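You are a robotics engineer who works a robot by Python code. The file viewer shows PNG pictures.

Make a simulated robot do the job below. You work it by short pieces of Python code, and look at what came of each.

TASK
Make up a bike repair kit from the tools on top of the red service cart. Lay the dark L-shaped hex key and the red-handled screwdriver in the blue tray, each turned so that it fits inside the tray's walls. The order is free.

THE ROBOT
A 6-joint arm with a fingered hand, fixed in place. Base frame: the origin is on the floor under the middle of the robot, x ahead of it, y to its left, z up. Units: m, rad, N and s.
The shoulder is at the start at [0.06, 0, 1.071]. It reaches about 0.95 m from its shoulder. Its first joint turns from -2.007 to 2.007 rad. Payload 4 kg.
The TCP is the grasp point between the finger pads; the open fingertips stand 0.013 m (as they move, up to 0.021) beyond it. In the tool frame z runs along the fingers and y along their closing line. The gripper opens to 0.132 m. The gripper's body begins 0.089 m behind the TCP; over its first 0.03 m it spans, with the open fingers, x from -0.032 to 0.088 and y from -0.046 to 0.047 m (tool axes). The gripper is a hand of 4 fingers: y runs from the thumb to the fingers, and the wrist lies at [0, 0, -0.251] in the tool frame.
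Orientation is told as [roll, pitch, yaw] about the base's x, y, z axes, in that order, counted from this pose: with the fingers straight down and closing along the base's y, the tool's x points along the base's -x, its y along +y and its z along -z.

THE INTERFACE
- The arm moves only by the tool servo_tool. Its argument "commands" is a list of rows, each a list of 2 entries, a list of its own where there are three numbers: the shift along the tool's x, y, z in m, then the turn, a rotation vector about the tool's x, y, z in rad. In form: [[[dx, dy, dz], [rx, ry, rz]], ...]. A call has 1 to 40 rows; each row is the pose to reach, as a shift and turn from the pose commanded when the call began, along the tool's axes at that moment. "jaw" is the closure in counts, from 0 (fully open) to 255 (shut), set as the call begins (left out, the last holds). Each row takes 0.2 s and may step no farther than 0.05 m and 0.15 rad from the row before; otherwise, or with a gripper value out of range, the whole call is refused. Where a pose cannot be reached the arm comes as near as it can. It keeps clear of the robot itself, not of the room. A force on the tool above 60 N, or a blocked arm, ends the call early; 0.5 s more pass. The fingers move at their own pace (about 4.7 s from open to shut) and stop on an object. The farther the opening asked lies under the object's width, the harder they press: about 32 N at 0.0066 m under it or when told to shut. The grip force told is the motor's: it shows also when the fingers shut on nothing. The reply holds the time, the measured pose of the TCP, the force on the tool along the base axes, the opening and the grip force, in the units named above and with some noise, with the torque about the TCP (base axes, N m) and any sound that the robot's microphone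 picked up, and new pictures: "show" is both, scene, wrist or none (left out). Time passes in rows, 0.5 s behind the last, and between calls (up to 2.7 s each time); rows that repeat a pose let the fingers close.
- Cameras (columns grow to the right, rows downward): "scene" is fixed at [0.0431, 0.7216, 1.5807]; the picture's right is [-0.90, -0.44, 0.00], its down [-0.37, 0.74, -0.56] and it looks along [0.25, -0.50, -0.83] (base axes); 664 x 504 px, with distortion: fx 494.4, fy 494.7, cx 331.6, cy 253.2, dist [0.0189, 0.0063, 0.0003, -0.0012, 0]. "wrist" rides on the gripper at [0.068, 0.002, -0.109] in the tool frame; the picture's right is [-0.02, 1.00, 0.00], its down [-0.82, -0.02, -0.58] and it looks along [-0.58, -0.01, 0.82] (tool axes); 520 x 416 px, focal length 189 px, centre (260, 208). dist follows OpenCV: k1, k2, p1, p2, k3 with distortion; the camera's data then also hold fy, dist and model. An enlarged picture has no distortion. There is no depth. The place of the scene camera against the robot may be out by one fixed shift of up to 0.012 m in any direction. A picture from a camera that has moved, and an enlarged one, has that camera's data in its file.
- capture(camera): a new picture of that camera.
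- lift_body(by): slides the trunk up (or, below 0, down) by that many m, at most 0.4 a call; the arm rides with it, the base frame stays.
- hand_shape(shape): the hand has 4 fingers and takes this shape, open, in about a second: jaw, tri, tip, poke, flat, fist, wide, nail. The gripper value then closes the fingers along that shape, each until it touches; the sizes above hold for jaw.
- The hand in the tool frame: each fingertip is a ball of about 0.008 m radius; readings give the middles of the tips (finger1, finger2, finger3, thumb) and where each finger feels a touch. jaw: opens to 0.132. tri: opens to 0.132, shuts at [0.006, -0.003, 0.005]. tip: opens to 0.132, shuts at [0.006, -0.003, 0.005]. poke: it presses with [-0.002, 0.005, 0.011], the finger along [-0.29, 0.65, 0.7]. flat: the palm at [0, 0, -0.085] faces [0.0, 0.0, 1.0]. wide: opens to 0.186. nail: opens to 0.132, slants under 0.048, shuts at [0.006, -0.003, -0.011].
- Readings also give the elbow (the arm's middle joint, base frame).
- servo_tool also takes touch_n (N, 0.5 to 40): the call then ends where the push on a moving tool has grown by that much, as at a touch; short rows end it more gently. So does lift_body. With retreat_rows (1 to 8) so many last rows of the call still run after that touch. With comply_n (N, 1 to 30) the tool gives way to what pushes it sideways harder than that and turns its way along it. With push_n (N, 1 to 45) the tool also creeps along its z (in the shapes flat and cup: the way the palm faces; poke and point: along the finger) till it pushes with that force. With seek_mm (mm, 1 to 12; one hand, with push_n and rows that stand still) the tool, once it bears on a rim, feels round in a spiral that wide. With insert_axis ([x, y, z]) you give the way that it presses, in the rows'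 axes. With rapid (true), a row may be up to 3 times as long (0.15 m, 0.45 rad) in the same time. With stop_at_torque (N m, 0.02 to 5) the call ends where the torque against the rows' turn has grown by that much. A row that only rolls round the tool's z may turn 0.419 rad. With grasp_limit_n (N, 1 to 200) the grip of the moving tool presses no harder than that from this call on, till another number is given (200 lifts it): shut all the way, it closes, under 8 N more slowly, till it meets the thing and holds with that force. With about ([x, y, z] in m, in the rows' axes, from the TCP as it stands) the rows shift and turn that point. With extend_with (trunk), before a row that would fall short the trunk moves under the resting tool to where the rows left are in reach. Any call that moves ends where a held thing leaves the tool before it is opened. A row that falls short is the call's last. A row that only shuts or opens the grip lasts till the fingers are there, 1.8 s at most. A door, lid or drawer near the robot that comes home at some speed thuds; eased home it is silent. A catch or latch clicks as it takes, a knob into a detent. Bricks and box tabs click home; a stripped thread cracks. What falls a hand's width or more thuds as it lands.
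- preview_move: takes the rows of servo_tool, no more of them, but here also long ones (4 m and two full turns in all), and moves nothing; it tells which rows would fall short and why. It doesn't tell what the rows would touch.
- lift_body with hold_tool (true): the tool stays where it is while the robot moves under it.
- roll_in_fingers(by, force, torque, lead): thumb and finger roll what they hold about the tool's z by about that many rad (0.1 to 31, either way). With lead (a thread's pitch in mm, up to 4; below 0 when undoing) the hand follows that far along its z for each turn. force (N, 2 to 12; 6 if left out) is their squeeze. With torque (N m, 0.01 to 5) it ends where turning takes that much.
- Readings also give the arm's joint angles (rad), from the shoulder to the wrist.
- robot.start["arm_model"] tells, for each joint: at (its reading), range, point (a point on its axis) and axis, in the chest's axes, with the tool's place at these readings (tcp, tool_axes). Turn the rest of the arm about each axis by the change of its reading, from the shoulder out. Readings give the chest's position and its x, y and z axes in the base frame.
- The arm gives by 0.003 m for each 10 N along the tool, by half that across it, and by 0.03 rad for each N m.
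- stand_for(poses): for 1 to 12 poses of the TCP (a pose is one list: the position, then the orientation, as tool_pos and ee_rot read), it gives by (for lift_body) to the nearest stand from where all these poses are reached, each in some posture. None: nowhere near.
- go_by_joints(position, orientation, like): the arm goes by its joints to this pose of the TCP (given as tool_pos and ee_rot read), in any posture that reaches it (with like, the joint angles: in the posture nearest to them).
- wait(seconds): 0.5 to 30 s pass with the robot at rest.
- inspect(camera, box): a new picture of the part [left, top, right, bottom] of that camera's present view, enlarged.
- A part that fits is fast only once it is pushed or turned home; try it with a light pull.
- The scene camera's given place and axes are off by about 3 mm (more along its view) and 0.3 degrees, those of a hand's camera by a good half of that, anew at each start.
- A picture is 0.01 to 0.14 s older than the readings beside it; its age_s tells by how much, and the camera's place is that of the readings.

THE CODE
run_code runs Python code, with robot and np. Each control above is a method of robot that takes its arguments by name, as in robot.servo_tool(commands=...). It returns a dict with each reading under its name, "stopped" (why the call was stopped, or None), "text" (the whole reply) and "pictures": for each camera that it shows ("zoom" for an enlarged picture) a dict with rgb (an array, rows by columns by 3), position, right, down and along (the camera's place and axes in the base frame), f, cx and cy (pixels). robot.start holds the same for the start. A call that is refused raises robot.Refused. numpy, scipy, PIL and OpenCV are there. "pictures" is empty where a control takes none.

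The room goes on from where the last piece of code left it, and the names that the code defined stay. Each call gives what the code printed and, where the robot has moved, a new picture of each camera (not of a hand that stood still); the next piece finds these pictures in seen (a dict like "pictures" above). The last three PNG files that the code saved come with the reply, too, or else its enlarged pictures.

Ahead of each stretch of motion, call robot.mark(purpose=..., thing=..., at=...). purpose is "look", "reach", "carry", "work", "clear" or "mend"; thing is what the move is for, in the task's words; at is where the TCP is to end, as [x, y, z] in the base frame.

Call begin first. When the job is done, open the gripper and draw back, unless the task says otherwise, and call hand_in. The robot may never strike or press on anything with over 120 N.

Request:
begin()

```text
The code runs in /workdir/runs/start0.
clock: 0.0
tool_pos: [0.5403, 0.1376, 1.0596]
ee_rot: [0.001, 0.0, 0.0]
contact_force: [0.5, 0.1, -0.8]
wrist_torque: [0.01, -0.02, 0.02]
finger_gap: 0.1316
finger_force: 0.0
shape: jaw
fingertips: [[0.0177, 0.0743, 0.0048], [-0.0177, 0.0743, 0.0051], [-0.0188, -0.0741, 0.0053], [0.0174, -0.0733, 0.0056]]
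joint angles: [-0.279, 0.475, 0.0, 1.525, 0.0, 1.143, -1.292]
elbow: [0.2626, 0.0591, 1.4031]
trunk travel left (down, up): [-0.778, 0.212]
chest position: [-0.0, -0.0003, 1.0722]
chest axes: [[1.0, 0.0004, 0.0], [-0.0004, 1.0, 0.0], [0.0, 0.0, 1.0]]
at 0 s; pictures: scene, wrist
```

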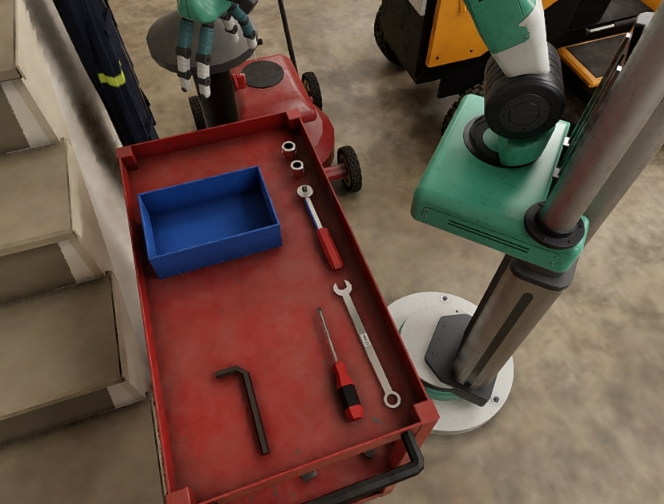

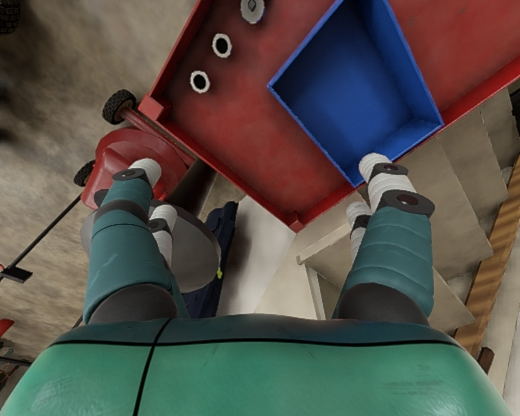

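```python
import json
print({k:(v if k not in ('pictures',) else None) for k,v in robot.start.items()})
for k,p in robot.start['pictures'].items():
    print(k,{a:b for a,b in p.items() if a!='rgb'})
from PIL import Image
S0=robot.start['pictures']['scene'];W0=robot.start['pictures']['wrist']
z1=robot.inspect(camera='scene',box=[190,340,330,470])
z2=robot.inspect(camera='scene',box=[280,290,420,430])
z3=robot.inspect(camera='scene',box=[120,140,300,290])
for z in (z1,z2,z3): print({a:b for a,b in z['pictures']['zoom'].items() if a!='rgb'}, z['pictures']['zoom']['rgb'].shape)
```

```text
{'stopped': None, 'text': 'clock: 0.0\ntool_pos: [0.5403, 0.1376, 1.0596]\nee_rot: [0.001, 0.0, 0.0]\ncontact_force: [0.5, 0.1, -0.8]\nwrist_torque: [0.01, -0.02, 0.02]\nfinger_gap: 0.1316\nfinger_force: 0.0\nshape: jaw\nfingertips: [[0.0177, 0.0743, 0.0048], [-0.0177, 0.0743, 0.0051], [-0.0188, -0.0741, 0.0053], [0.0174, -0.0733, 0.0056]]\njoint angles: [-0.279, 0.475, 0.0, 1.525, 0.0, 1.143, -1.292]\nelbow: [0.2626, 0.0591, 1.4031]\ntrunk travel left (down, up): [-0.778, 0.212]\nchest position: [-0.0, -0.0003, 1.0722]\nchest axes: [[1.0, 0.0004, 0.0], [-0.0004, 1.0, 0.0], [0.0, 0.0, 1.0]]', 'clock': 0.0, 'tool_pos': [0.5403, 0.1376, 1.0596], 'ee_rot': [0.001, 0.0, 0.0], 'contact_force': [0.5, 0.1, -0.8], 'wrist_torque': [0.01, -0.02, 0.02], 'finger_gap': 0.1316, 'finger_force': 0.0, 'shape': 'jaw', 'fingertips': [[0.0177, 0.0743, 0.0048], [-0.0177, 0.0743, 0.0051], [-0.0188, -0.0741, 0.0053], [0.0174, -0.0733, 0.0056]], 'joint angles': [-0.279, 0.475, 0.0, 1.525, 0.0, 1.143, -1.292], 'elbow': [0.2626, 0.0591, 1.4031], 'trunk travel left (down, up)': [-0.778, 0.212], 'chest position': [-0.0, -0.0003, 1.0722], 'chest axes': [[1.0, 0.0004, 0.0], [-0.0004, 1.0, 0.0], [0.0, 0.0, 1.0]], 'pictures':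 None, 'arm_model': {'at': [-0.27873, 0.47421, 0.0, 1.52455, -0.00017, 1.14302, -1.29242], 'range': [[-1.95477, 1.95477], [-0.31416, 2.70526], [0.0, 0.0], [0.03491, 2.56563], [-2.86234, 2.86234], [-2.00713, 2.00713], [-3.00197, 3.00197]], 'point': [[0.06, 0.0, -0.1], [0.06, 0.0, 0.0], [0.1113, 0.0147, 0.104], [0.263, 0.0581, 0.3298], [0.3619, 0.0864, 0.3239], [0.5404, 0.1375, 0.2392], [0.5404, 0.1375, 0.1692]], 'axis': [[0.0, 0.0, -1.0], [-0.2752, 0.9614, 0.0], [0.0, 0.0, 0.0], [-0.2752, 0.9614, 0.0], [0.8747, 0.2504, -0.415], [-0.2753, 0.9614, -0.0001], [-0.0001, -0.0001, -1.0]], 'slides': [False, False, False, False, False, False, False], 'tcp': [0.5404, 0.1375, -0.0122], 'tool_axes': [[-1.0, -0.0004, 0.0001], [-0.0004, 1.0, -0.0001], [-0.0001, -0.0001, -1.0]]}}
scene {'position': array([0.0431, 0.7216, 1.5807]), 'right': array([-0.8972, -0.4417,  0.    ]), 'down': array([-0.3658,  0.7431, -0.5604]), 'along': array([ 0.2475, -0.5028, -0.8282]), 'f': 494.4, 'cx': 331.6, 'cy': 253.2, 'fy': 494.7, 'dist': array([ 0.0189,  0.0063,  0.0003, -0.0012,  0.    ]), 'model': 'radial', 'age_s': 0.041}
wrist {'position': array([0.4719, 0.1383, 1.1682]), 'right': array([2.500e-02, 9.997e-01, 3.000e-04]), 'down': array([ 0.8177, -0.0207,  0.5752]), 'along': array([ 0.5751, -0.0141, -0.8181]), 'f': 188.8, 'cx': 260.0, 'cy': 208.0, 'age_s': 0.041}
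{'position': array([0.0431, 0.7216, 1.5807]), 'right': array([-0.8972, -0.4417,  0.    ]), 'down': array([-0.3658,  0.7431, -0.5604]), 'along': array([ 0.2475, -0.5028, -0.8282]), 'f': 1929.2, 'cx': 610.1, 'cy': -337.6, 'age_s': 0.041} (504, 664, 3)
{'position': array([0.0431, 0.7216, 1.5807]), 'right': array([-0.8972, -0.4417,  0.    ]), 'down': array([-0.3658,  0.7431, -0.5604]), 'along': array([ 0.2475, -0.5028, -0.8282]), 'f': 1788.7, 'cx': 265.3, 'cy': -133.1, 'age_s': 0.041} (504, 664, 3)
{'position': array([0.0431, 0.7216, 1.5807]), 'right': array([-0.8972, -0.4417,  0.    ]), 'down': array([-0.3658,  0.7431, -0.5604]), 'along': array([ 0.2475, -0.5028, -0.8282]), 'f': 1664.6, 'cx': 739.2, 'cy': 380.5, 'age_s': 0.041} (504, 664, 3)
at 0 s; pictures: 002_zoom.png, 003_zoom.png, 004_zoom.png
```

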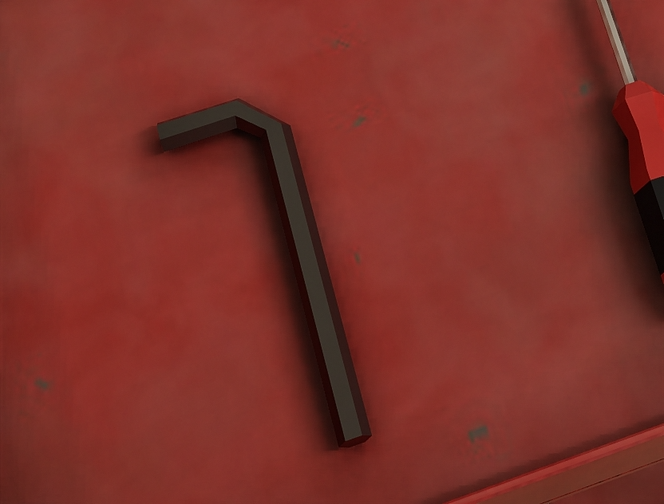

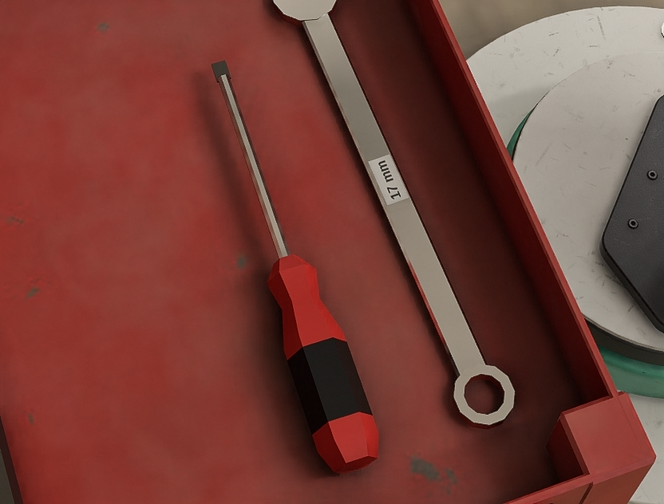

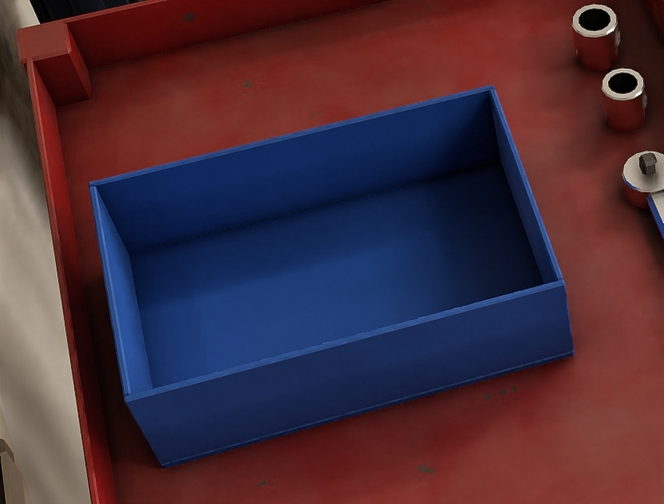

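```python
Z1,Z2,Z3=[z['pictures']['zoom'] for z in (z1,z2,z3)]
w1=robot.inspect(camera='wrist',box=[250,0,460,200])['pictures']['zoom']
w2=robot.inspect(camera='wrist',box=[130,0,290,130])['pictures']['zoom']
Z4=robot.inspect(camera='scene',box=[250,100,360,210])['pictures']['zoom']
for z in (w1,w2,Z4): print({a:b for a,b in z.items() if a!='rgb'}, z['rgb'].shape)
```

```text
{'position': array([0.4719, 0.1383, 1.1682]), 'right': array([2.500e-02, 9.997e-01, 3.000e-04]), 'down': array([ 0.8177, -0.0207,  0.5752]), 'along': array([ 0.5751, -0.0141, -0.8181]), 'f': 392.8, 'cx': 62.4, 'cy': 432.6, 'age_s': 0.041} (416, 520, 3)
{'position': array([0.4719, 0.1383, 1.1682]), 'right': array([2.500e-02, 9.997e-01, 3.000e-04]), 'down': array([ 0.8177, -0.0207,  0.5752]), 'along': array([ 0.5751, -0.0141, -0.8181]), 'f': 604.2, 'cx': 420.0, 'cy': 665.6, 'age_s': 0.041} (416, 520, 3)
{'position': array([0.0431, 0.7216, 1.5807]), 'right': array([-0.8972, -0.4417,  0.    ]), 'down': array([-0.3658,  0.7431, -0.5604]), 'along': array([ 0.2475, -0.5028, -0.8282]), 'f': 2273.7, 'cx': 454.2, 'cy': 702.8, 'age_s': 0.041} (504, 664, 3)
at 0 s; pictures: 005_zoom.png, 006_zoom.png, 007_zoom.png
```

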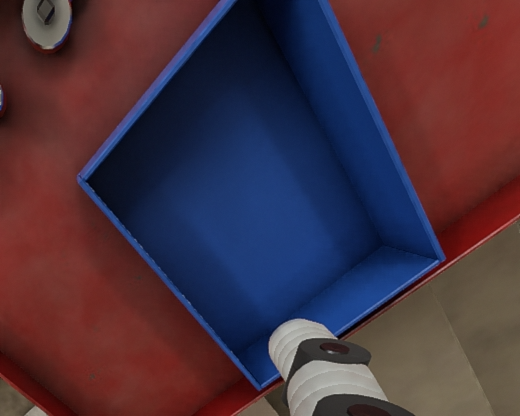

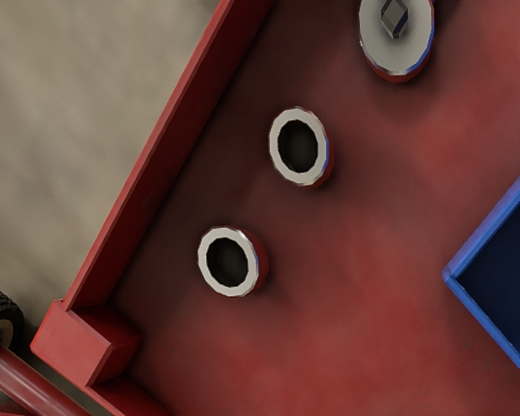

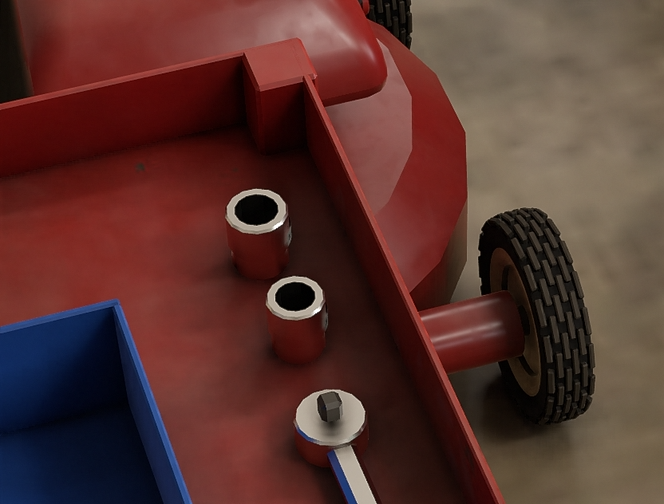

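```python
import cv2
def ray(P,u,v):
    if 'dist' in P:
        K=np.array([[P['f'],0,P['cx']],[0,P['fy'],P['cy']],[0,0,1]])
        x,y=cv2.undistortPoints(np.array([[[u,v]]],float),K,np.array(P['dist']))[0,0]
    else:
        x,y=(u-P['cx'])/P['f'],(v-P['cy'])/P['f']
    d=np.array(P['right'])*x+np.array(P['down'])*y+np.array(P['along'])
    return np.array(P['position']),d/np.linalg.norm(d)
def tri(*obs):
    A=np.zeros((3,3));b=np.zeros(3);rs=[ray(*o) for o in obs]
    for o,d in rs:
        M=np.eye(3)-np.outer(d,d);A+=M;b+=M@o
    p=np.linalg.solve(A,b)
    return p,[round(float(np.linalg.norm(np.cross(p-o,d))),4) for o,d in rs]
def onz(P,u,v,z):
    o,d=ray(P,u,v);return o+d*(z-o[2])/d[2]
def proj(P,p):
    q=np.array(p)-P['position'];x,y,z=q@P['right'],q@P['down'],q@P['along']
    return np.array([P['cx']+P['f']*x/z,P['cy']+P['f']*y/z])
np.set_printoptions(precision=4,suppress=True)
print('rim A',tri((Z3,494,87),(w1,78,179)))
print('rim A',tri((Z4,118,299),(w2,443,275)))
print('rim B',tri((Z3,90,182),(w1,259,391)))
print('rim C',tri((Z3,125,400),(w1,445,260)))
print('floor C',tri((Z3,152,395),(w1,383,245)))
print('sock1',tri((Z4,257,210),(w2,227,261)))
print('sock2',tri((Z4,295,297),(w2,298,146)))
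print('ratchet',tri((Z4,330,400),(w2,394,15)))
print('spot1',tri((Z3,425,469),(w1,484,22)))
print('spot2',tri((Z3,502,392),(w1,377,44)))
print('post top',tri((Z4,301,39),(w2,30,346)))
print('post bottom',tri((Z4,263,153),(w2,140,338)))
print('post top inner',tri((Z4,259,86),(w2,112,345)))
```

```text
rim A (array([0.4866, 0.15  , 0.8492]), [0.0022, 0.0022])
rim A (array([0.4867, 0.1498, 0.8508]), [0.0026, 0.0026])
rim B (array([0.6577, 0.318 , 0.8471]), [0.0024, 0.0024])
rim C (array([0.5457, 0.4303, 0.8469]), [0.0019, 0.0019])
floor C (array([0.5472, 0.407 , 0.8154]), [0.0099, 0.0099])
sock1 (array([0.4784, 0.0464, 0.8189]), [0.0012, 0.0012])
sock2 (array([0.4369, 0.0858, 0.8159]), [0.001, 0.001])
ratchet (array([0.3959, 0.13  , 0.8096]), [0.0006, 0.0006])
spot1 (array([0.4023, 0.3918, 0.8269]), [0.0105, 0.0105])
spot2 (array([0.4021, 0.3311, 0.8188]), [0.0189, 0.0189])
post top (array([ 0.5098, -0.0553,  0.8326]), [0.0002, 0.0002])
post bottom (array([ 0.5131, -0.0176,  0.7883]), [0.0011, 0.0011])
post top inner (array([ 0.5102, -0.0135,  0.8352]), [0.0003, 0.0003])
at 0 s; pictures: none, as the robot has not moved
```

```python
zr=0.848
rim={k:onz(Z3,*uv,zr) for k,uv in dict(A=(494,87),B=(90,182),C=(125,400),D=(564,283)).items()}
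print(rim)
for a,b in ('AB','BC','CD','DA'):
    d=rim[b]-rim[a];print(a,b,np.linalg.norm(d),np.degrees(np.arctan2(d[1],d[0])))
for k,uv in dict(A=(78,179),B=(259,391),C=(445,260)).items(): print(k,onz(w1,*uv,zr))
for z in (0.775,0.78,0.785,0.79):
    print(z,onz(Z3,163,467,z),onz(Z3,574,355,z),onz(Z3,499,163,z),onz(w1,383,245,z))
print(tri((Z3,425,469),(w1,377,44)),tri((Z3,262,484),(w1,484,22)))
zt=0.785
print('hex')
for uv in [(354,437),(277,125),(238,108),(158,130)]: print(onz(Z1,*uv,zt+0.01))
print('sd')
for uv,h in [((220,63),0.006),((285,256),0.012),((356,463),0.014),((318,350),0.014),((343,425),0.014)]: print(onz(Z2,*uv,zt+h))
print('wrench')
for uv in [(484,394),(318,20),(428,290)]: print(onz(Z2,*uv,zt+0.008))
```

```text
{'A': array([0.4893, 0.1503, 0.848 ]), 'B': array([0.66  , 0.3182, 0.848 ]), 'C': array([0.5471, 0.431 , 0.848 ]), 'D': array([0.3778, 0.2612, 0.848 ])}
A B 0.23950080639644272 44.53604255846899
B C 0.15950464033191103 135.02849149323265
C D 0.23980855811029708 -134.91678881942923
D A 0.15721748303264887 -44.856168508648686
A [0.4849 0.1488 0.848 ]
B [0.6544 0.3163 0.848 ]
C [0.5437 0.428  0.848 ]
0.775 [0.5497 0.4291 0.775 ] [0.3794 0.2592 0.775 ] [0.4964 0.1494 0.775 ] [0.5457 0.4304 0.775 ]
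0.78 [0.5466 0.4309 0.78  ] [0.3773 0.2621 0.78  ] [0.4936 0.153  0.78  ] [0.5447 0.4267 0.78  ]
0.785 [0.5434 0.4327 0.785 ] [0.3753 0.265  0.785 ] [0.4908 0.1565 0.785 ] [0.5438 0.423  0.785 ]
0.79 [0.5403 0.4345 0.79  ] [0.3732 0.2678 0.79  ] [0.488  0.1601 0.79  ] [0.5429 0.4193 0.79  ]
(array([0.4131, 0.3658, 0.7788]), [0.0015, 0.0015]) (array([0.4347, 0.4203, 0.8269]), [0.0308, 0.0308])
hex
[0.207  0.6128 0.795 ]
[0.3    0.5189 0.795 ]
[0.3188 0.5198 0.795 ]
[0.3439 0.543  0.795 ]
sd
[0.2474 0.3575 0.791 ]
[0.1735 0.4362 0.797 ]
[0.1048 0.5078 0.799 ]
[0.1407 0.4701 0.799 ]
[0.1167 0.4955 0.799 ]
wrench
[0.0669 0.4537 0.793 ]
[0.2137 0.315  0.793 ]
[0.1082 0.4205 0.793 ]
at 0 s; pictures: none, as the robot has not moved
```

```python
Z5=robot.inspect(camera='scene',box=[205,355,275,408])['pictures']['zoom']
Z6=robot.inspect(camera='scene',box=[230,412,300,465])['pictures']['zoom']
Z7=robot.inspect(camera='scene',box=[300,352,400,428])['pictures']['zoom']
for z in (Z5,Z6,Z7): print(z['f'],z['cx'],z['cy'])
```

```text
4698.8 1199.5 -963.1
4704.2 962.1 -1503.0
3285.4 209.7 -654.7
at 0 s; pictures: 008_zoom.png, 009_zoom.png, 010_zoom.png
```

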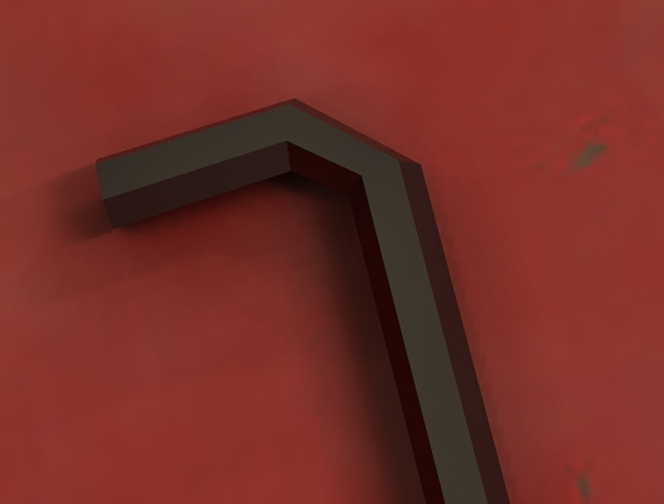

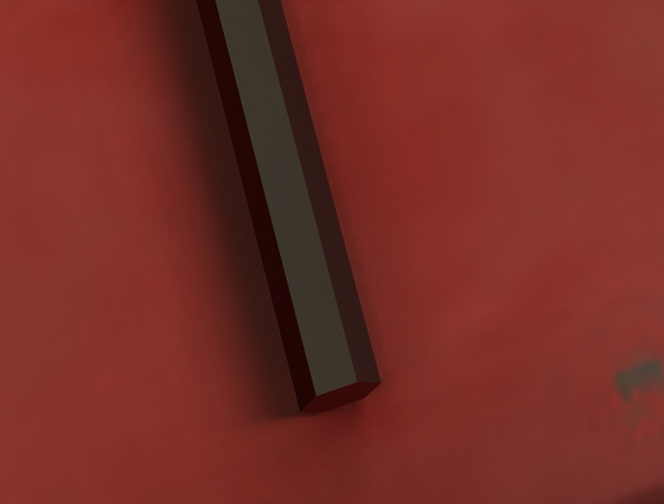

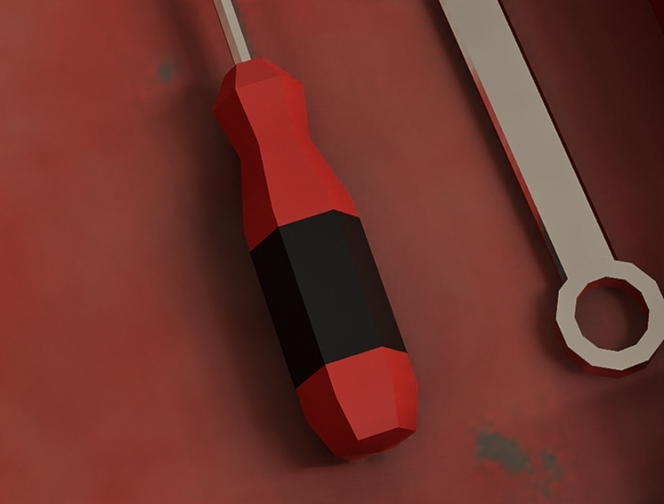

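```python
Z8=robot.inspect(camera='scene',box=[150,0,290,106])['pictures']['zoom']
from scipy.spatial.transform import Rotation as Rot
R0=np.diag([-1.,1,-1])
def Rof(e): return Rot.from_euler('xyz',e).as_matrix()@R0
st=robot.start
for t in st['fingertips']:
    p=np.array(st['tool_pos'])+Rof(st['ee_rot'])@np.array(t);print(p,proj(Z8,p),proj(W0,p))
```

```text
[0.5226 0.2119 1.0549] [263.9797 446.4185] [376.9008 168.5449]
[0.558  0.2119 1.0546] [179.168  417.9489] [361.0526 212.7026]
[0.5591 0.0635 1.0542] [406.5442 192.636 ] [165.0724 217.5335]
[0.5229 0.0643 1.0539] [487.3951 219.5376] [149.1357 173.71  ]
at 0 s; pictures: 011_zoom.png
```

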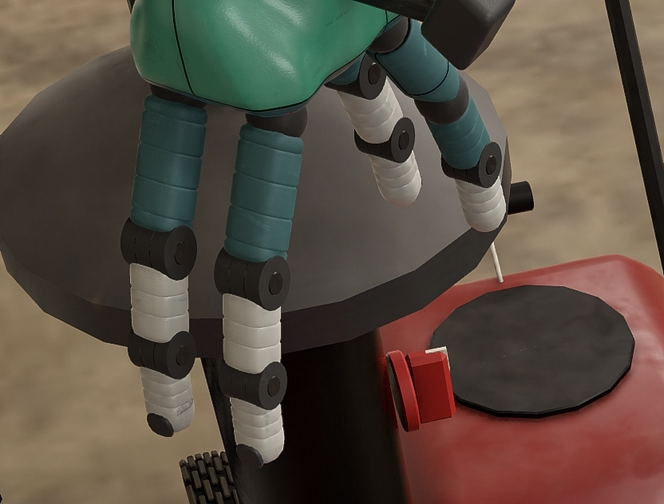

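```python
zt=0.780
off=np.array([-0.004,-0.002,0])
a=onz(Z6,336,389,zt+0.012);b=onz(Z5,381,168,zt+0.012);c=onz(Z5,292,123,zt+0.012);d=onz(Z5,100,182,zt+0.012)
print(a,b,c,d,'width',np.linalg.norm(onz(Z6,300,411,zt+.006)-onz(Z6,381,382,zt+.006)))
print('ang',np.degrees(np.arctan2(*(b-a)[1::-1])),np.degrees(np.arctan2(*(d-c)[1::-1])))
segs=[(a,b),(b,c),(c,d)];L=[np.linalg.norm(q-p) for p,q in segs];com=sum((p+q)/2*l for (p,q),l in zip(segs,L))/sum(L)
e=(b-a)/L[0];print(L,com,(com-a)@e,(d-a)@e,np.cross(e,d-a))
hexG=a+e*((com-a)@e)+off;hexYaw=np.arctan2(e[1],e[0]);print(hexG,hexYaw)
t=onz(Z2,220,63,zt+0.0125);k1=onz(Z7,307,218,zt+0.025);k2=onz(Z7,355,355,zt+0.025);en=onz(Z7,376,445,zt+0.0125)
print(t,k1,k2,en,np.linalg.norm(en-t),np.degrees(np.arctan2(*(t-en)[1::-1])),'w',np.linalg.norm(onz(Z7,296,389,zt+.0125)-onz(Z7,408,353,zt+.0125)))
trayC=sum(rim.values())/4+off;print(trayC)
U=np.array([1,1,0])/2**.5;V=np.array([-1,1,0])/2**.5
sdG=(k1+k2)/2+off
print(robot.stand_for(poses=[[*hexG[:2],0.793,0,0,hexYaw],[*sdG[:2],0.795,0,0,-0.8],[*(trayC-0.04*U-0.017*V)[:2],0.796,0,0,-2.5],[*(trayC+0.067*U+0.02*V)[:2],0.796,0,0,-2.356],[*(trayC+0.067*U+0.02*V)[:2],0.95,0,0,-2.356]])['text'])

cmd={'p':np.array(st['tool_pos']),'yaw':0.0}
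def rows_for(poses):
    R=Rof([0,0,cmd['yaw']]);out=[]
    for p,y in poses:
        out.append([(R.T@(np.array(p)-cmd['p'])).tolist(),[0,0,float(-(y-cmd['yaw']))]])
    return out
def ease(n):
    s=np.arange(1,n+1)/n
    return 0.25*s+0.75*(3*s**2-2*s**3)
def bez(ctrl,yaw1,n,yspan=(0,1)):
    P=np.array([cmd['p']]+[np.array(c,float) for c in ctrl]);from math import comb
    m=len(P)-1;tt=np.linspace(0,1,400)
    C=sum(comb(m,i)*((tt**i)*(1-tt)**(m-i))[:,None]*P[i] for i in range(m+1))
    s=np.r_[0,np.cumsum(np.linalg.norm(np.diff(C,axis=0),axis=1))];s/=s[-1]
    out=[]
    for q in ease(n):
        w=np.clip((q-yspan[0])/(yspan[1]-yspan[0]),0,1)
        out.append((np.array([np.interp(q,s,C[:,i]) for i in range(3)]),cmd['yaw']+(yaw1-cmd['yaw'])*w))
    return out
def go(poses,**kw):
    r=robot.servo_tool(commands=rows_for(poses),**kw)
    if r['stopped']: cmd['p']=np.array(r['tool_pos']);cmd['yaw']=r['ee_rot'][2]
    else: cmd['p']=np.array(poses[-1][0]);cmd['yaw']=poses[-1][1]
    print('stopped:',r['stopped']);print(r['text']);return r
path=bez([[hexG[0]+0.03,hexG[1]-0.04,1.0],[hexG[0],hexG[1],0.86]],hexYaw,18)
print(robot.preview_move(commands=rows_for(path))['text'])
```

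```text
[0.2076 0.6129 0.792 ] [0.3017 0.5193 0.792 ] [0.32   0.5192 0.792 ] [0.3442 0.5431 0.792 ] width 0.013396339000224597
ang -44.871027949176145 44.59754707582384
[np.float64(0.13267557337886143), np.float64(0.018328700172496472), np.float64(0.03398042709011668)] [0.2744 0.5551 0.792 ] 0.08817213818605078 0.14605360810035106 [-0.     -0.      0.0468]
[0.2661 0.5487 0.792 ] -0.7831471764675224
[0.247  0.3582 0.7925] [0.1414 0.4687 0.805 ] [0.1171 0.4937 0.805 ] [0.1049 0.5071 0.7925] 0.2058004648350986 -46.340055823779274 w 0.028326733244974756
[0.5146 0.2882 0.848 ]
by: 0.0
every row is in reach
fingertips at the last pose, as now bent (base frame): [[0.305, 0.614, 0.855], [0.331, 0.588, 0.855], [0.227, 0.483, 0.855], [0.201, 0.509, 0.855]]
at 0 s; pictures: scene, wrist
```

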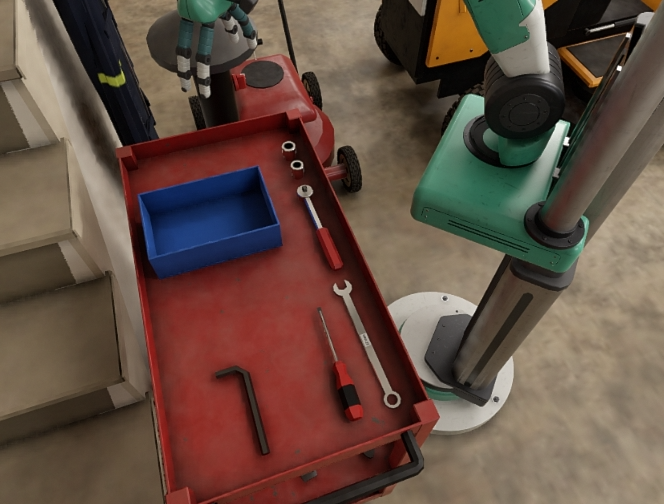

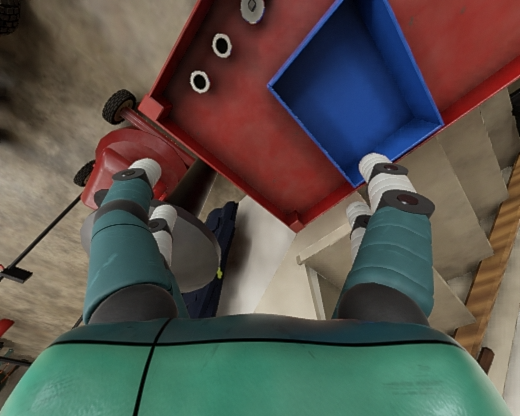

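```python
robot.mark(purpose='reach',thing='dark L-shaped hex key',at=[float(hexG[0]),float(hexG[1]),0.794])
path=bez([[hexG[0]+0.02,hexG[1]-0.03,1.0],[hexG[0],hexG[1],0.845]],hexYaw,18)
r=go(path,jaw=175)
```

```text
stopped: None
clock: 4.2
tool_pos: [0.2659, 0.5494, 0.844]
ee_rot: [-0.002, 0.001, -0.782]
contact_force: [-0.3, -0.6, -0.2]
wrist_torque: [-0.03, 0.01, 0.03]
finger_gap: 0.0413
finger_force: 0.0
shape: jaw
fingertips: [[0.0178, 0.0292, 0.0063], [-0.0182, 0.0293, 0.005], [-0.0183, -0.028, 0.0046], [0.0174, -0.0295, 0.0053]]
joint angles: [-1.211, 0.949, 0.0, 1.353, 0.0, 0.841, 0.422]
elbow: [0.1811, 0.3164, 1.2688]
joints allow a turn about the tool's z of: [2.443, -3.316]
trunk travel left (down, up): [-0.778, 0.212]
chest position: [-0.0, -0.0005, 1.0722]
chest axes: [[1.0, 0.0, 0.0], [0.0, 1.0, 0.0002], [0.0, -0.0002, 1.0]]
at 4 s; pictures: scene, wrist
```

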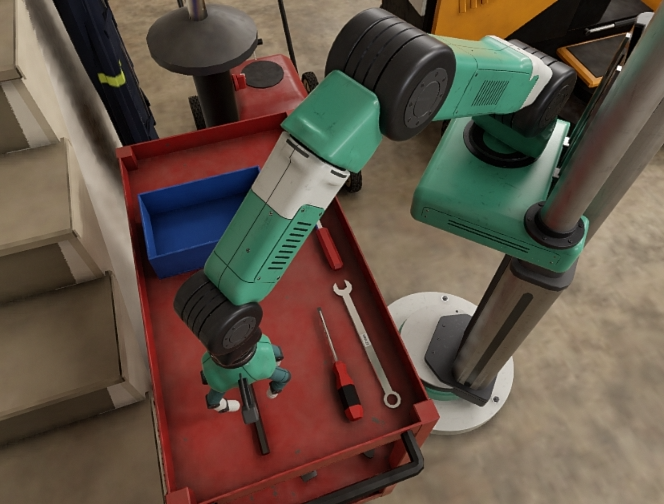

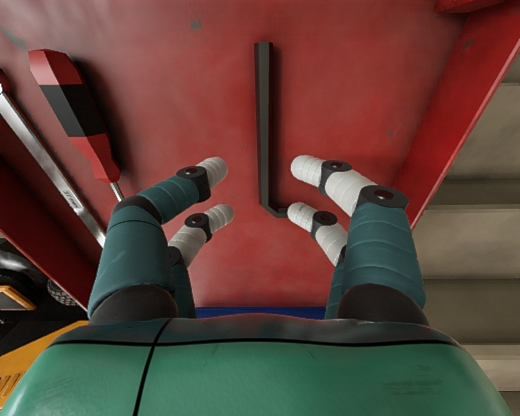

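```python
W1=seen['wrist'];S1=seen['scene'];r1=r
w3=robot.inspect(camera='wrist',box=[150,30,400,230])['pictures']['zoom']
w4=robot.inspect(camera='wrist',box=[0,30,225,210])['pictures']['zoom']
Z9=robot.inspect(camera='scene',box=[185,330,315,430])['pictures']['zoom']
print([proj(w3,p+off) for p in (a,b,c,d)])
print([proj(w4,p+off) for p in (k1,k2,en)])
```

```text
[array([225.9375,  18.8958]), array([233.4077, 370.5246]), array([258.4963, 390.5215]), array([323.8384, 389.9099])]
[array([152.0709, 250.3862]), array([ 78.3871, 124.6154]), array([79.1625, 46.5503])]
at 4 s; pictures: 017_zoom.png, 018_zoom.png, 019_zoom.png
```

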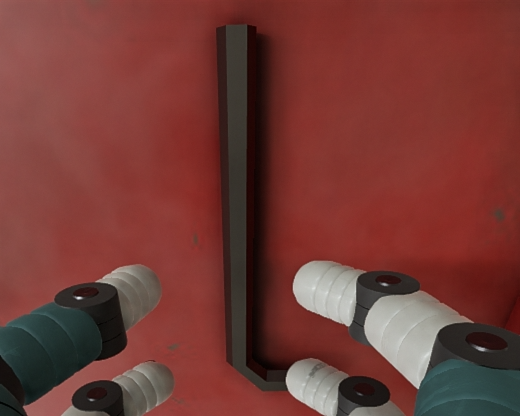

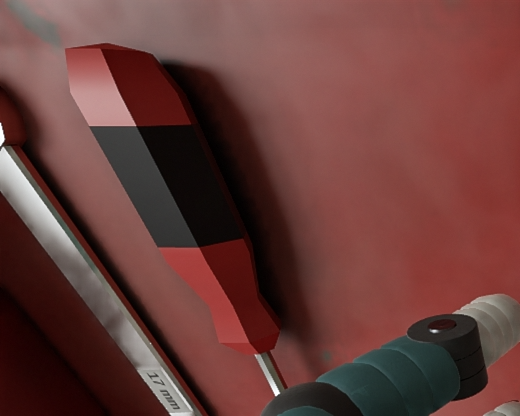

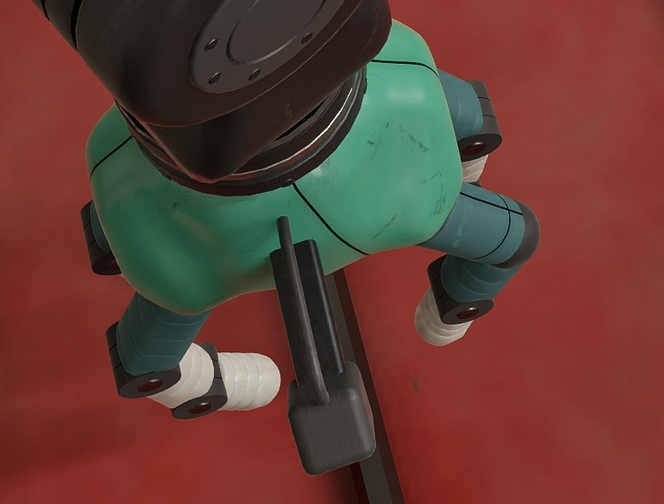

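```python
print('hex end',tri((Z6,336,389),(w3,236,25)))
print('hex bend',tri((Z5,381,168),(w3,239,367)))
print('k1',tri((Z7,307,218),(w4,179,247)),'k2',tri((Z7,355,355),(w4,112,126)))
print('spot',tri((Z5,585,487),(w3,195,239)),tri((Z1,43,384),(w3,499,214)),tri((Z5,590,155),(w3,173,347)))
for z in (0.788,0.792,0.796):
    print(z,onz(w3,236,25,z),onz(w3,239,367,z),np.linalg.norm(onz(w3,236,25,z)-onz(w3,239,367,z)),np.linalg.norm(onz(w3,217,28,z-.006)-onz(w3,257,28,z-.006)),onz(w4,179,247,z+.013),onz(w4,112,126,z+.013))
R=Rof(r1['ee_rot']);P=np.array(r1['tool_pos'])
for nm,o in dict(pip=((Z9,150,386),(w3,485,342)),dip=((Z9,201,408),(w3,388,281)),tip=((Z9,469,313),(w3,86,292))).items():
    q,er=tri(*o);print(nm,R.T@(q-P),er)
def ontool(Pc,u,v,x,R,P):
    o,d=ray(Pc,u,v);o=R.T@(o-P);d=R.T@d;return o+d*(x-o[0])/d[0]
for uv in ((485,342),(388,281),(86,292)): print(ontool(w3,*uv,0.029,R,P))
print(ontool(W1,409,199,0.029,R,P),ontool(W1,112,212,0.02,R,P))
print([proj(w3,P+R@np.array(t_)) for t_ in r1['fingertips']])
```

```text
hex end (array([0.2072, 0.6125, 0.7922]), [0.0006, 0.0006])
hex bend (array([0.3046, 0.5159, 0.7808]), [0.0009, 0.0009])
k1 (array([0.1412, 0.468 , 0.7993]), [0.0013, 0.0013]) k2 (array([0.117 , 0.4933, 0.7999]), [0.0012, 0.0012])
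spot (array([0.2416, 0.552 , 0.7896]), [0.001, 0.001]) (array([0.3338, 0.6482, 0.7723]), [0.001, 0.001]) (array([0.2745, 0.4956, 0.772 ]), [0.0014, 0.0014])
0.788 [0.2066 0.6124 0.788 ] [0.3002 0.5189 0.788 ] 0.13229368373575906 0.013203021009934266 [0.1415 0.4708 0.801 ] [0.1174 0.4952 0.801 ]
0.792 [0.2069 0.6121 0.792 ] [0.2982 0.5208 0.792 ] 0.12908850666160385 0.012894358917358403 [0.1435 0.4741 0.805 ] [0.1201 0.4979 0.805 ]
0.796 [0.2071 0.6118 0.796 ] [0.2962 0.5228 0.796 ] 0.12588332958744852 0.012585696824782519 [0.1455 0.4775 0.809 ] [0.1227 0.5007 0.809 ]
pip [ 0.0254  0.0524 -0.0393] [0.0002, 0.0002]
dip [ 0.0241  0.0441 -0.0042] [0.0005, 0.0005]
tip [ 0.0267 -0.0375 -0.0146] [0.0011, 0.0011]
[ 0.029   0.0484 -0.0446]
[ 0.029   0.0399 -0.0145]
[ 0.029  -0.0366 -0.017 ]
[ 0.029   0.0563 -0.0483] [ 0.02   -0.0679 -0.0404]
[array([324.6422, 289.513 ]), array([314.1733, 383.268 ]), array([157.2946, 387.1372]), array([138.0852, 296.2736])]
at 4 s; pictures: none, as the robot has not moved
```

```python
hexG=np.array([0.2694,0.5507,0.789]);hexYaw=-0.785
robot.mark(purpose='reach',thing='dark L-shaped hex key',at=hexG.tolist())
zs=[0.835,0.825,0.815,0.805,0.800,0.797,0.795,0.7935,0.792,0.7905,0.789,0.7875,0.786,0.7845,0.783]
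p0=cmd['p'].copy()
path=[(np.r_[p0[:2]+(hexG[:2]-p0[:2])*min(1,(i+1)/3),z],hexYaw) for i,z in enumerate(zs)]
r=go(path,touch_n=3)
```

```text
stopped: stopped in row 6: the force on the tool changed by as much as was asked; the commanded pose now lies on the row's line, as far along as the tool got
clock: 6.7
tool_pos: [0.2695, 0.5503, 0.8033]
ee_rot: [-0.002, -0.001, -0.782]
contact_force: [-0.4, -0.4, 1.2]
wrist_torque: [-0.04, 0.0, -0.03]
finger_gap: 0.0413
finger_force: 0.2
shape: jaw
fingertips: [[0.0178, 0.0292, 0.0063], [-0.0182, 0.0293, 0.005], [-0.0183, -0.028, 0.0046], [0.0174, -0.0295, 0.0053]]
touch: [-, -, [-0.0206, -0.0277, 0.0156], -]
joint angles: [-1.208, 1.023, 0.0, 1.34, 0.0, 0.782, 0.419]
elbow: [0.1882, 0.3318, 1.2442]
joints allow a turn about the tool's z of: [2.443, -3.316]
trunk travel left (down, up): [-0.778, 0.212]
chest position: [-0.0, -0.0003, 1.0722]
chest axes: [[1.0, 0.0, 0.0], [0.0, 1.0, 0.0], [0.0, 0.0, 1.0]]
stopped in row 6: the force on the tool changed by as much as was asked; the commanded pose now lies on the row's line, as far along as the tool got
at 7 s; pictures: scene, wrist
```

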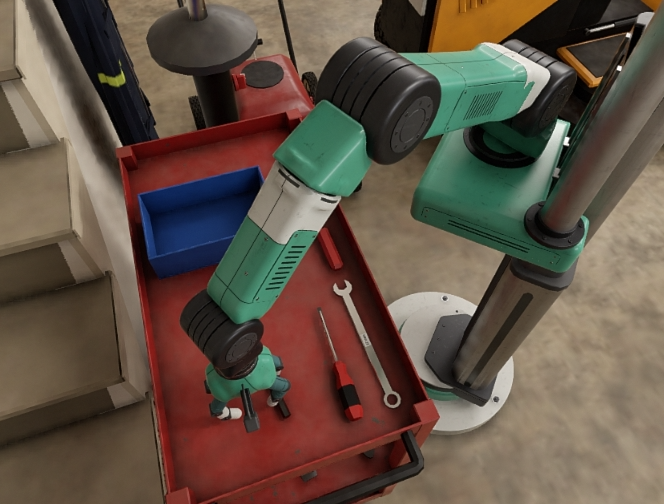

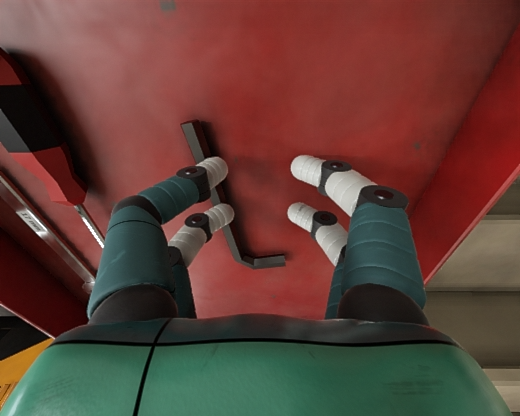

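```python
W2=seen['wrist'];S2=seen['scene'];r2=r
w5=robot.inspect(camera='wrist',box=[130,105,350,281])['pictures']['zoom']
Z10=robot.inspect(camera='scene',box=[195,345,325,445])['pictures']['zoom']
w6=robot.inspect(camera='wrist',box=[0,0,300,240])['pictures']['zoom']
```

```text
at 7 s; pictures: 022_zoom.png, 023_zoom.png, 024_zoom.png
```

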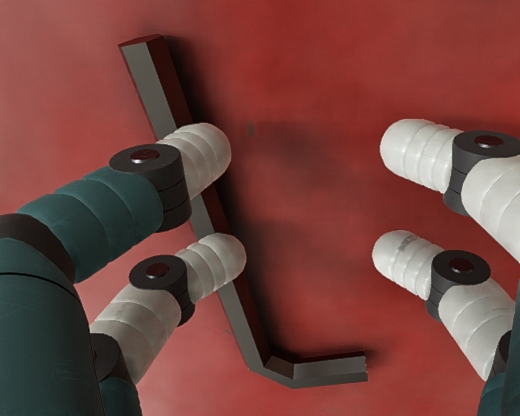

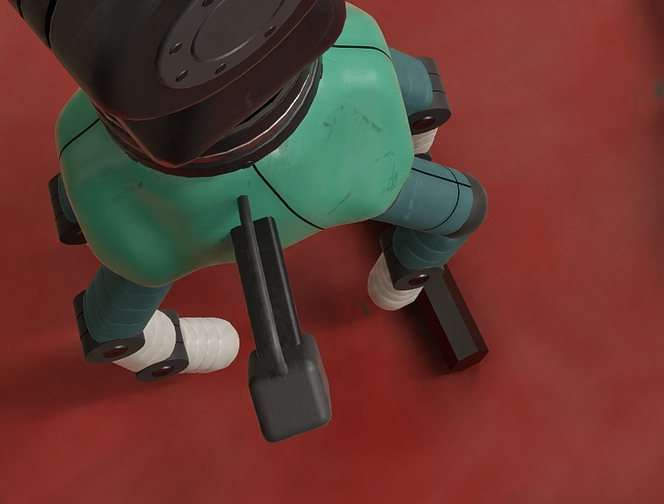

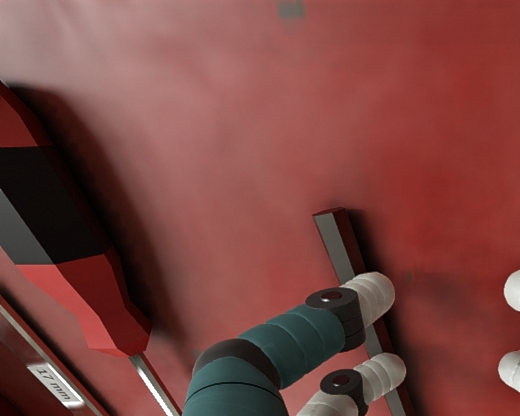

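```python
for z in (0.787,0.789,0.791):
    a2=onz(w5,133,44,z);b2=onz(w5,256,369,z);c2=onz(w5,293,384,z);d2=onz(w5,368,377,z)
    print(z,a2,b2,c2,d2,np.linalg.norm(b2-a2),np.degrees(np.arctan2(*(b2-a2)[1::-1])),np.degrees(np.arctan2(*(d2-c2)[1::-1])),onz(Z10,467,355,z))
print('spot',tri((w3,195,239),(w5,250,129)), tri((W1,196,25),(W2,168,6)), tri((W1,390,133),(W2,418,146)))
print('sd',tri((w4,199,247),(w6,52,264)),tri((w4,158,247),(w6,14,264)))
z=0.789;a2=onz(w5,133,44,z);b2=onz(w5,256,369,z);e2=(b2-a2)/np.linalg.norm(b2-a2)
hexYaw=np.arctan2(e2[1],e2[0]);hexG=a2+0.088*e2+0.001*U;print(hexG,hexYaw)
```

```text
0.787 [0.2055 0.5502 0.787 ] [0.3133 0.4719 0.787 ] [0.3318 0.4755 0.787 ] [0.3523 0.502  0.787 ] 0.1332735417164108 -35.98534978888754 52.37032277207997 [0.2071 0.5489 0.787 ]
0.789 [0.2057 0.551  0.789 ] [0.3119 0.474  0.789 ] [0.3301 0.4775 0.789 ] [0.3502 0.5036 0.789 ] 0.13116144121377352 -35.985349788887554 52.37032277207988 [0.2066 0.5493 0.789 ]
0.791 [0.206  0.5518 0.791 ] [0.3104 0.476  0.791 ] [0.3283 0.4795 0.791 ] [0.3481 0.5052 0.791 ] 0.12904934071113625 -35.985349788887525 52.37032277207997 [0.2062 0.5497 0.791 ]
spot (array([0.244 , 0.5488, 0.7743]), [0.0007, 0.0007]) (array([0.1618, 0.5868, 0.76  ]), [0.0001, 0.0001]) (array([0.3231, 0.6444, 0.7879]), [0.0001, 0.0001])
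sd (array([0.1452, 0.4727, 0.7978]), [0.0003, 0.0003]) (array([0.1342, 0.4617, 0.7965]), [0.0004, 0.0004])
[0.2777 0.5    0.789 ] -0.6280628362979341
at 7 s; pictures: none, as the robot has not moved
```

```python
hexG=np.array([0.2775,0.4996,0.790]);hexYaw=-0.634
robot.mark(purpose='mend',thing='dark L-shaped hex key',at=[0.2775,0.4996,0.812])
p0=cmd['p'].copy()
path=bez([[p0[0],p0[1],0.83],[hexG[0],hexG[1],0.83],[hexG[0],hexG[1],0.812]],hexYaw,7,yspan=(0.15,0.9))
r=go(path)
w7=robot.inspect(camera='wrist',box=[130,40,400,256])['pictures']['zoom']
```

```text
stopped: None
clock: 8.4
tool_pos: [0.2768, 0.5001, 0.8119]
ee_rot: [0.002, 0.001, -0.634]
contact_force: [0.4, -0.2, 0.6]
wrist_torque: [0.02, 0.04, 0.02]
finger_gap: 0.0411
finger_force: 0.1
shape: jaw
fingertips: [[0.0178, 0.0292, 0.0063], [-0.0182, 0.0293, 0.005], [-0.0182, -0.0293, 0.0058], [0.0174, -0.0295, 0.0053]]
joint angles: [-1.161, 0.918, 0.0, 1.569, 0.002, 0.654, 0.225]
elbow: [0.1919, 0.3041, 1.2783]
joints allow a turn about the tool's z of: [2.793, -3.142]
trunk travel left (down, up): [-0.778, 0.212]
chest position: [0.0001, -0.0002, 1.0722]
chest axes: [[1.0, 0.0, -0.0001], [0.0, 1.0, -0.0001], [0.0001, 0.0001, 1.0]]
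at 8 s; pictures: scene, wrist, 026_zoom.png
```

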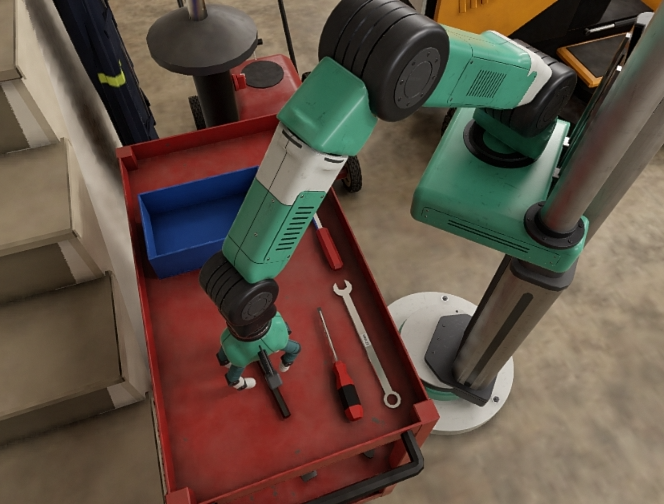

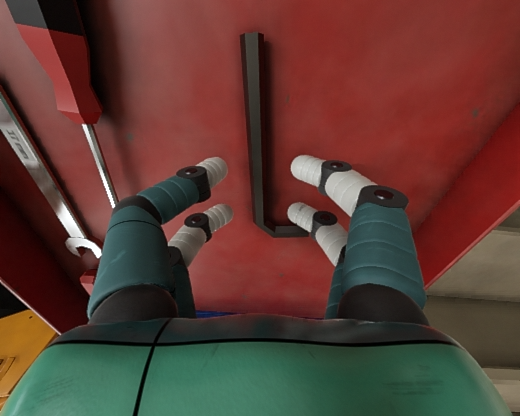

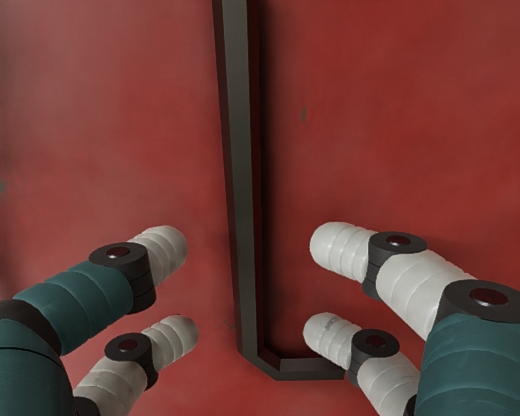

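```python
W3=seen['wrist']
a3=onz(W3,252,33,0.788);b3=onz(w7,249,355,0.788);e3=(b3-a3)/np.linalg.norm(b3-a3)
g=a3+0.088*e3+0.001*U;print(a3,b3,g,np.arctan2(e3[1],e3[0]))
assert np.linalg.norm(g[:2]-hexG[:2])<0.004
hexG=np.r_[g[:2],0.790]
robot.mark(purpose='reach',thing='dark L-shaped hex key',at=hexG.tolist())
zs=[0.807,0.802,0.798,0.795,0.793,0.7915,0.790,0.7885,0.787,0.7855,0.784]
r=go([(np.r_[hexG[:2],z],hexYaw) for z in zs],touch_n=3)
```

```text
[0.2061 0.5503 0.788 ] [0.3111 0.4733 0.788 ] [0.2778 0.499  0.788 ] -0.6328704979092815
stopped: stopped in row 9: the force on the tool changed by as much as was asked; the commanded pose now lies on the row's line, as far along as the tool got
clock: 10.7
tool_pos: [0.2778, 0.4993, 0.7904]
ee_rot: [-0.001, -0.002, -0.638]
contact_force: [0.5, 0.1, 1.6]
wrist_torque: [-0.03, 0.03, -0.01]
finger_gap: 0.0414
finger_force: 0.1
shape: jaw
fingertips: [[0.0178, 0.0292, 0.0063], [-0.0182, 0.0293, 0.005], [-0.0182, -0.0293, 0.0058], [0.0174, -0.0295, 0.0053]]
touch: [-, -, [-0.0186, -0.0292, 0.0147], -]
joint angles: [-1.159, 0.958, 0.0, 1.566, 0.002, 0.618, 0.223]
elbow: [0.1951, 0.3113, 1.2638]
joints allow a turn about the tool's z of: [2.793, -3.142]
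trunk travel left (down, up): [-0.778, 0.212]
chest position: [-0.0, -0.0003, 1.0722]
chest axes: [[1.0, 0.0, 0.0], [0.0, 1.0, 0.0], [0.0, 0.0, 1.0]]
stopped in row 9: the force on the tool changed by as much as was asked; the commanded pose now lies on the row's line, as far along as the tool got
at 11 s; pictures: scene, wrist
```

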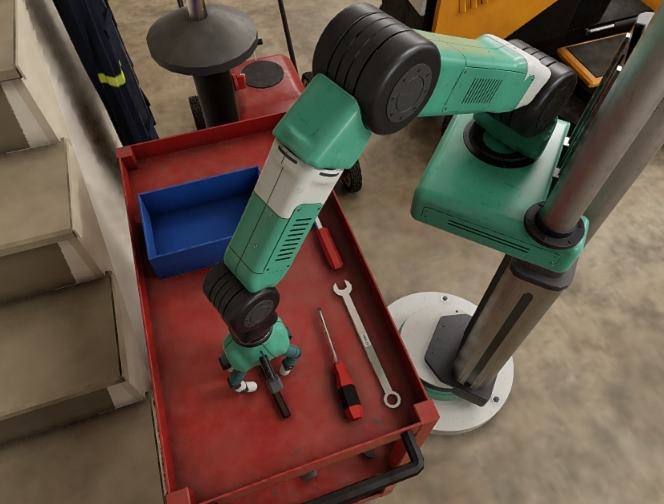

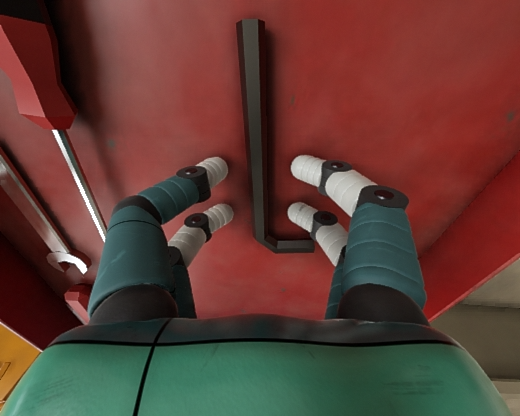

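```python
r=go([(cmd['p'],cmd['yaw'])],jaw=255,grasp_limit_n=16)
```

```text
stopped: None
clock: 12.5
tool_pos: [0.2764, 0.498, 0.7903]
ee_rot: [0.0, 0.002, -0.635]
contact_force: [0.1, 0.2, -0.5]
mean force: [-0.22, -0.12, 0.42]
wrist_torque: [-0.02, -0.03, -0.01]
finger_gap: 0.0085
finger_force: 15.8
shape: jaw
fingertips: [[0.0184, 0.0123, 0.005], [-0.0179, 0.0137, 0.0052], [-0.0179, -0.0114, 0.0047], [0.0178, -0.0112, 0.0051]]
touch: [[0.0185, 0.0074, 0.0053], [-0.018, 0.0077, 0.0046], [-0.0174, -0.0071, 0.0051], [0.0175, -0.006, 0.0053]]
joint angles: [-1.161, 0.956, 0.0, 1.571, 0.002, 0.614, 0.223]
elbow: [0.1968, 0.3085, 1.2681]
joints allow a turn about the tool's z of: [2.793, -3.142]
trunk travel left (down, up): [-0.778, 0.212]
chest position: [-0.0, -0.0002, 1.0722]
chest axes: [[1.0, 0.0, 0.0], [0.0, 1.0, -0.0001], [0.0, 0.0001, 1.0]]
at 13 s; pictures: scene, wrist
```

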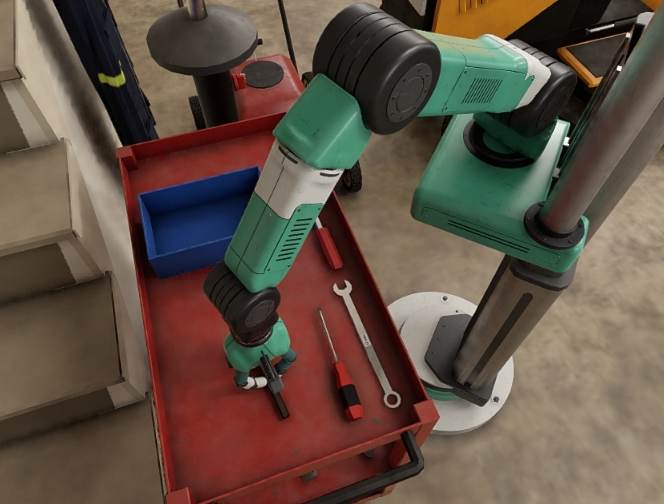

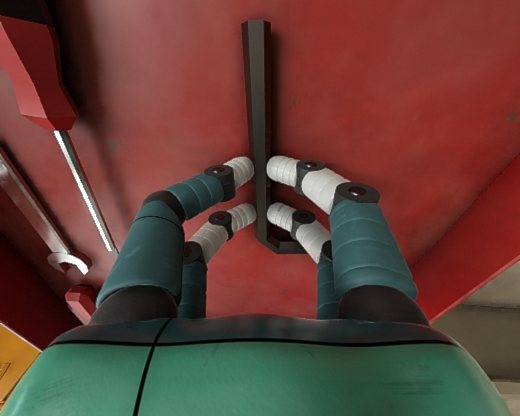

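```python
W4=seen['wrist'];r4=r
Z11=robot.inspect(camera='scene',box=[210,325,320,409])['pictures']['zoom']
w8=robot.inspect(camera='wrist',box=[110,110,410,350])['pictures']['zoom']
R=Rof(r4['ee_rot']);P=np.array(r4['tool_pos'])
# scene-camera shift from features seen on the known surface
for nm,sv,wv,z in [('hex end',(Z6,336,389),(w3,236,25),0.788),('bend',(Z5,381,168),(w3,239,367),0.788),('end2',(Z10,467,355),(w5,133,44),0.788),('k1',(Z7,307,218),(w4,179,247),0.800),('k2',(Z7,355,355),(w4,112,126),0.800),('A',(Z3,494,87),(w1,78,179),0.846),('B',(Z3,90,182),(w1,259,391),0.846),('C',(Z3,125,400),(w1,445,260),0.846),('spot',(Z3,425,469),(w1,377,44),0.776)]:
    s_,w_=onz(*sv,z),onz(*wv,z);print(nm,w_-s_,'scene uv',s_@U,s_@V,'wrist uv',w_@U,w_@V)
for uv in ((163,467),(574,355)): q=onz(Z3,*uv,0.776);print(q@U,q@V)
q=onz(Z3,564,283,0.846);print(q@U,q@V)
for uv in ((200,308),(320,308)): q=onz(W1,*uv,0.776);print('near wall foot',q@U,q@V)
```

```text
hex end [-0.0019  0.      0.    ] scene uv 0.5804377745557597 0.2856235205569131 wrist uv 0.5791265919327191 0.2869624522341386
bend [-0.0028  0.0006  0.    ] scene uv 0.5807379399331988 0.1522754026825622 wrist uv 0.5791740553598702 0.15466877701268242
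end2 [-0.0012  0.0015  0.    ] scene uv 0.5345249922326133 0.24200410349700557 wrist uv 0.5347449114038649 0.24396495122227413
k1 [-0.001   0.0028  0.    ] scene uv 0.43070177687688643 0.22989894185109006 wrist uv 0.4319881195496675 0.23260026713342086
k2 [-0.0008  0.0023  0.    ] scene uv 0.43115934486864693 0.2649235359425922 wrist uv 0.4322661668018904 0.26711041980836314
A [-0.0055  0.0002  0.    ] scene uv 0.451976698365881 -0.24168112826273844 wrist uv 0.44816673368548127 -0.23765322540564113
B [-0.0061  0.0002  0.    ] scene uv 0.6921233798508861 -0.24362577891938447 wrist uv 0.6879766228418615 -0.23914724940274412
C [-0.0043 -0.0003  0.    ] scene uv 0.6920438464174477 -0.08368576968934274 wrist uv 0.6887441065571742 -0.08083625781389399
spot [-0.0044  0.0012  0.    ] scene uv 0.5523185590955582 -0.035736149411697234 wrist uv 0.5500974077414338 -0.03175326635814526
0.6918937568473053 -0.08460868217579752
0.4517208147834631 -0.08429196007640254
0.4515809532328621 -0.08403499637694908
near wall foot 0.4581519586097134 -0.07943937562296402
near wall foot 0.6788515413287997 -0.08264484679975005
at 13 s; pictures: 032_zoom.png, 033_zoom.png
```

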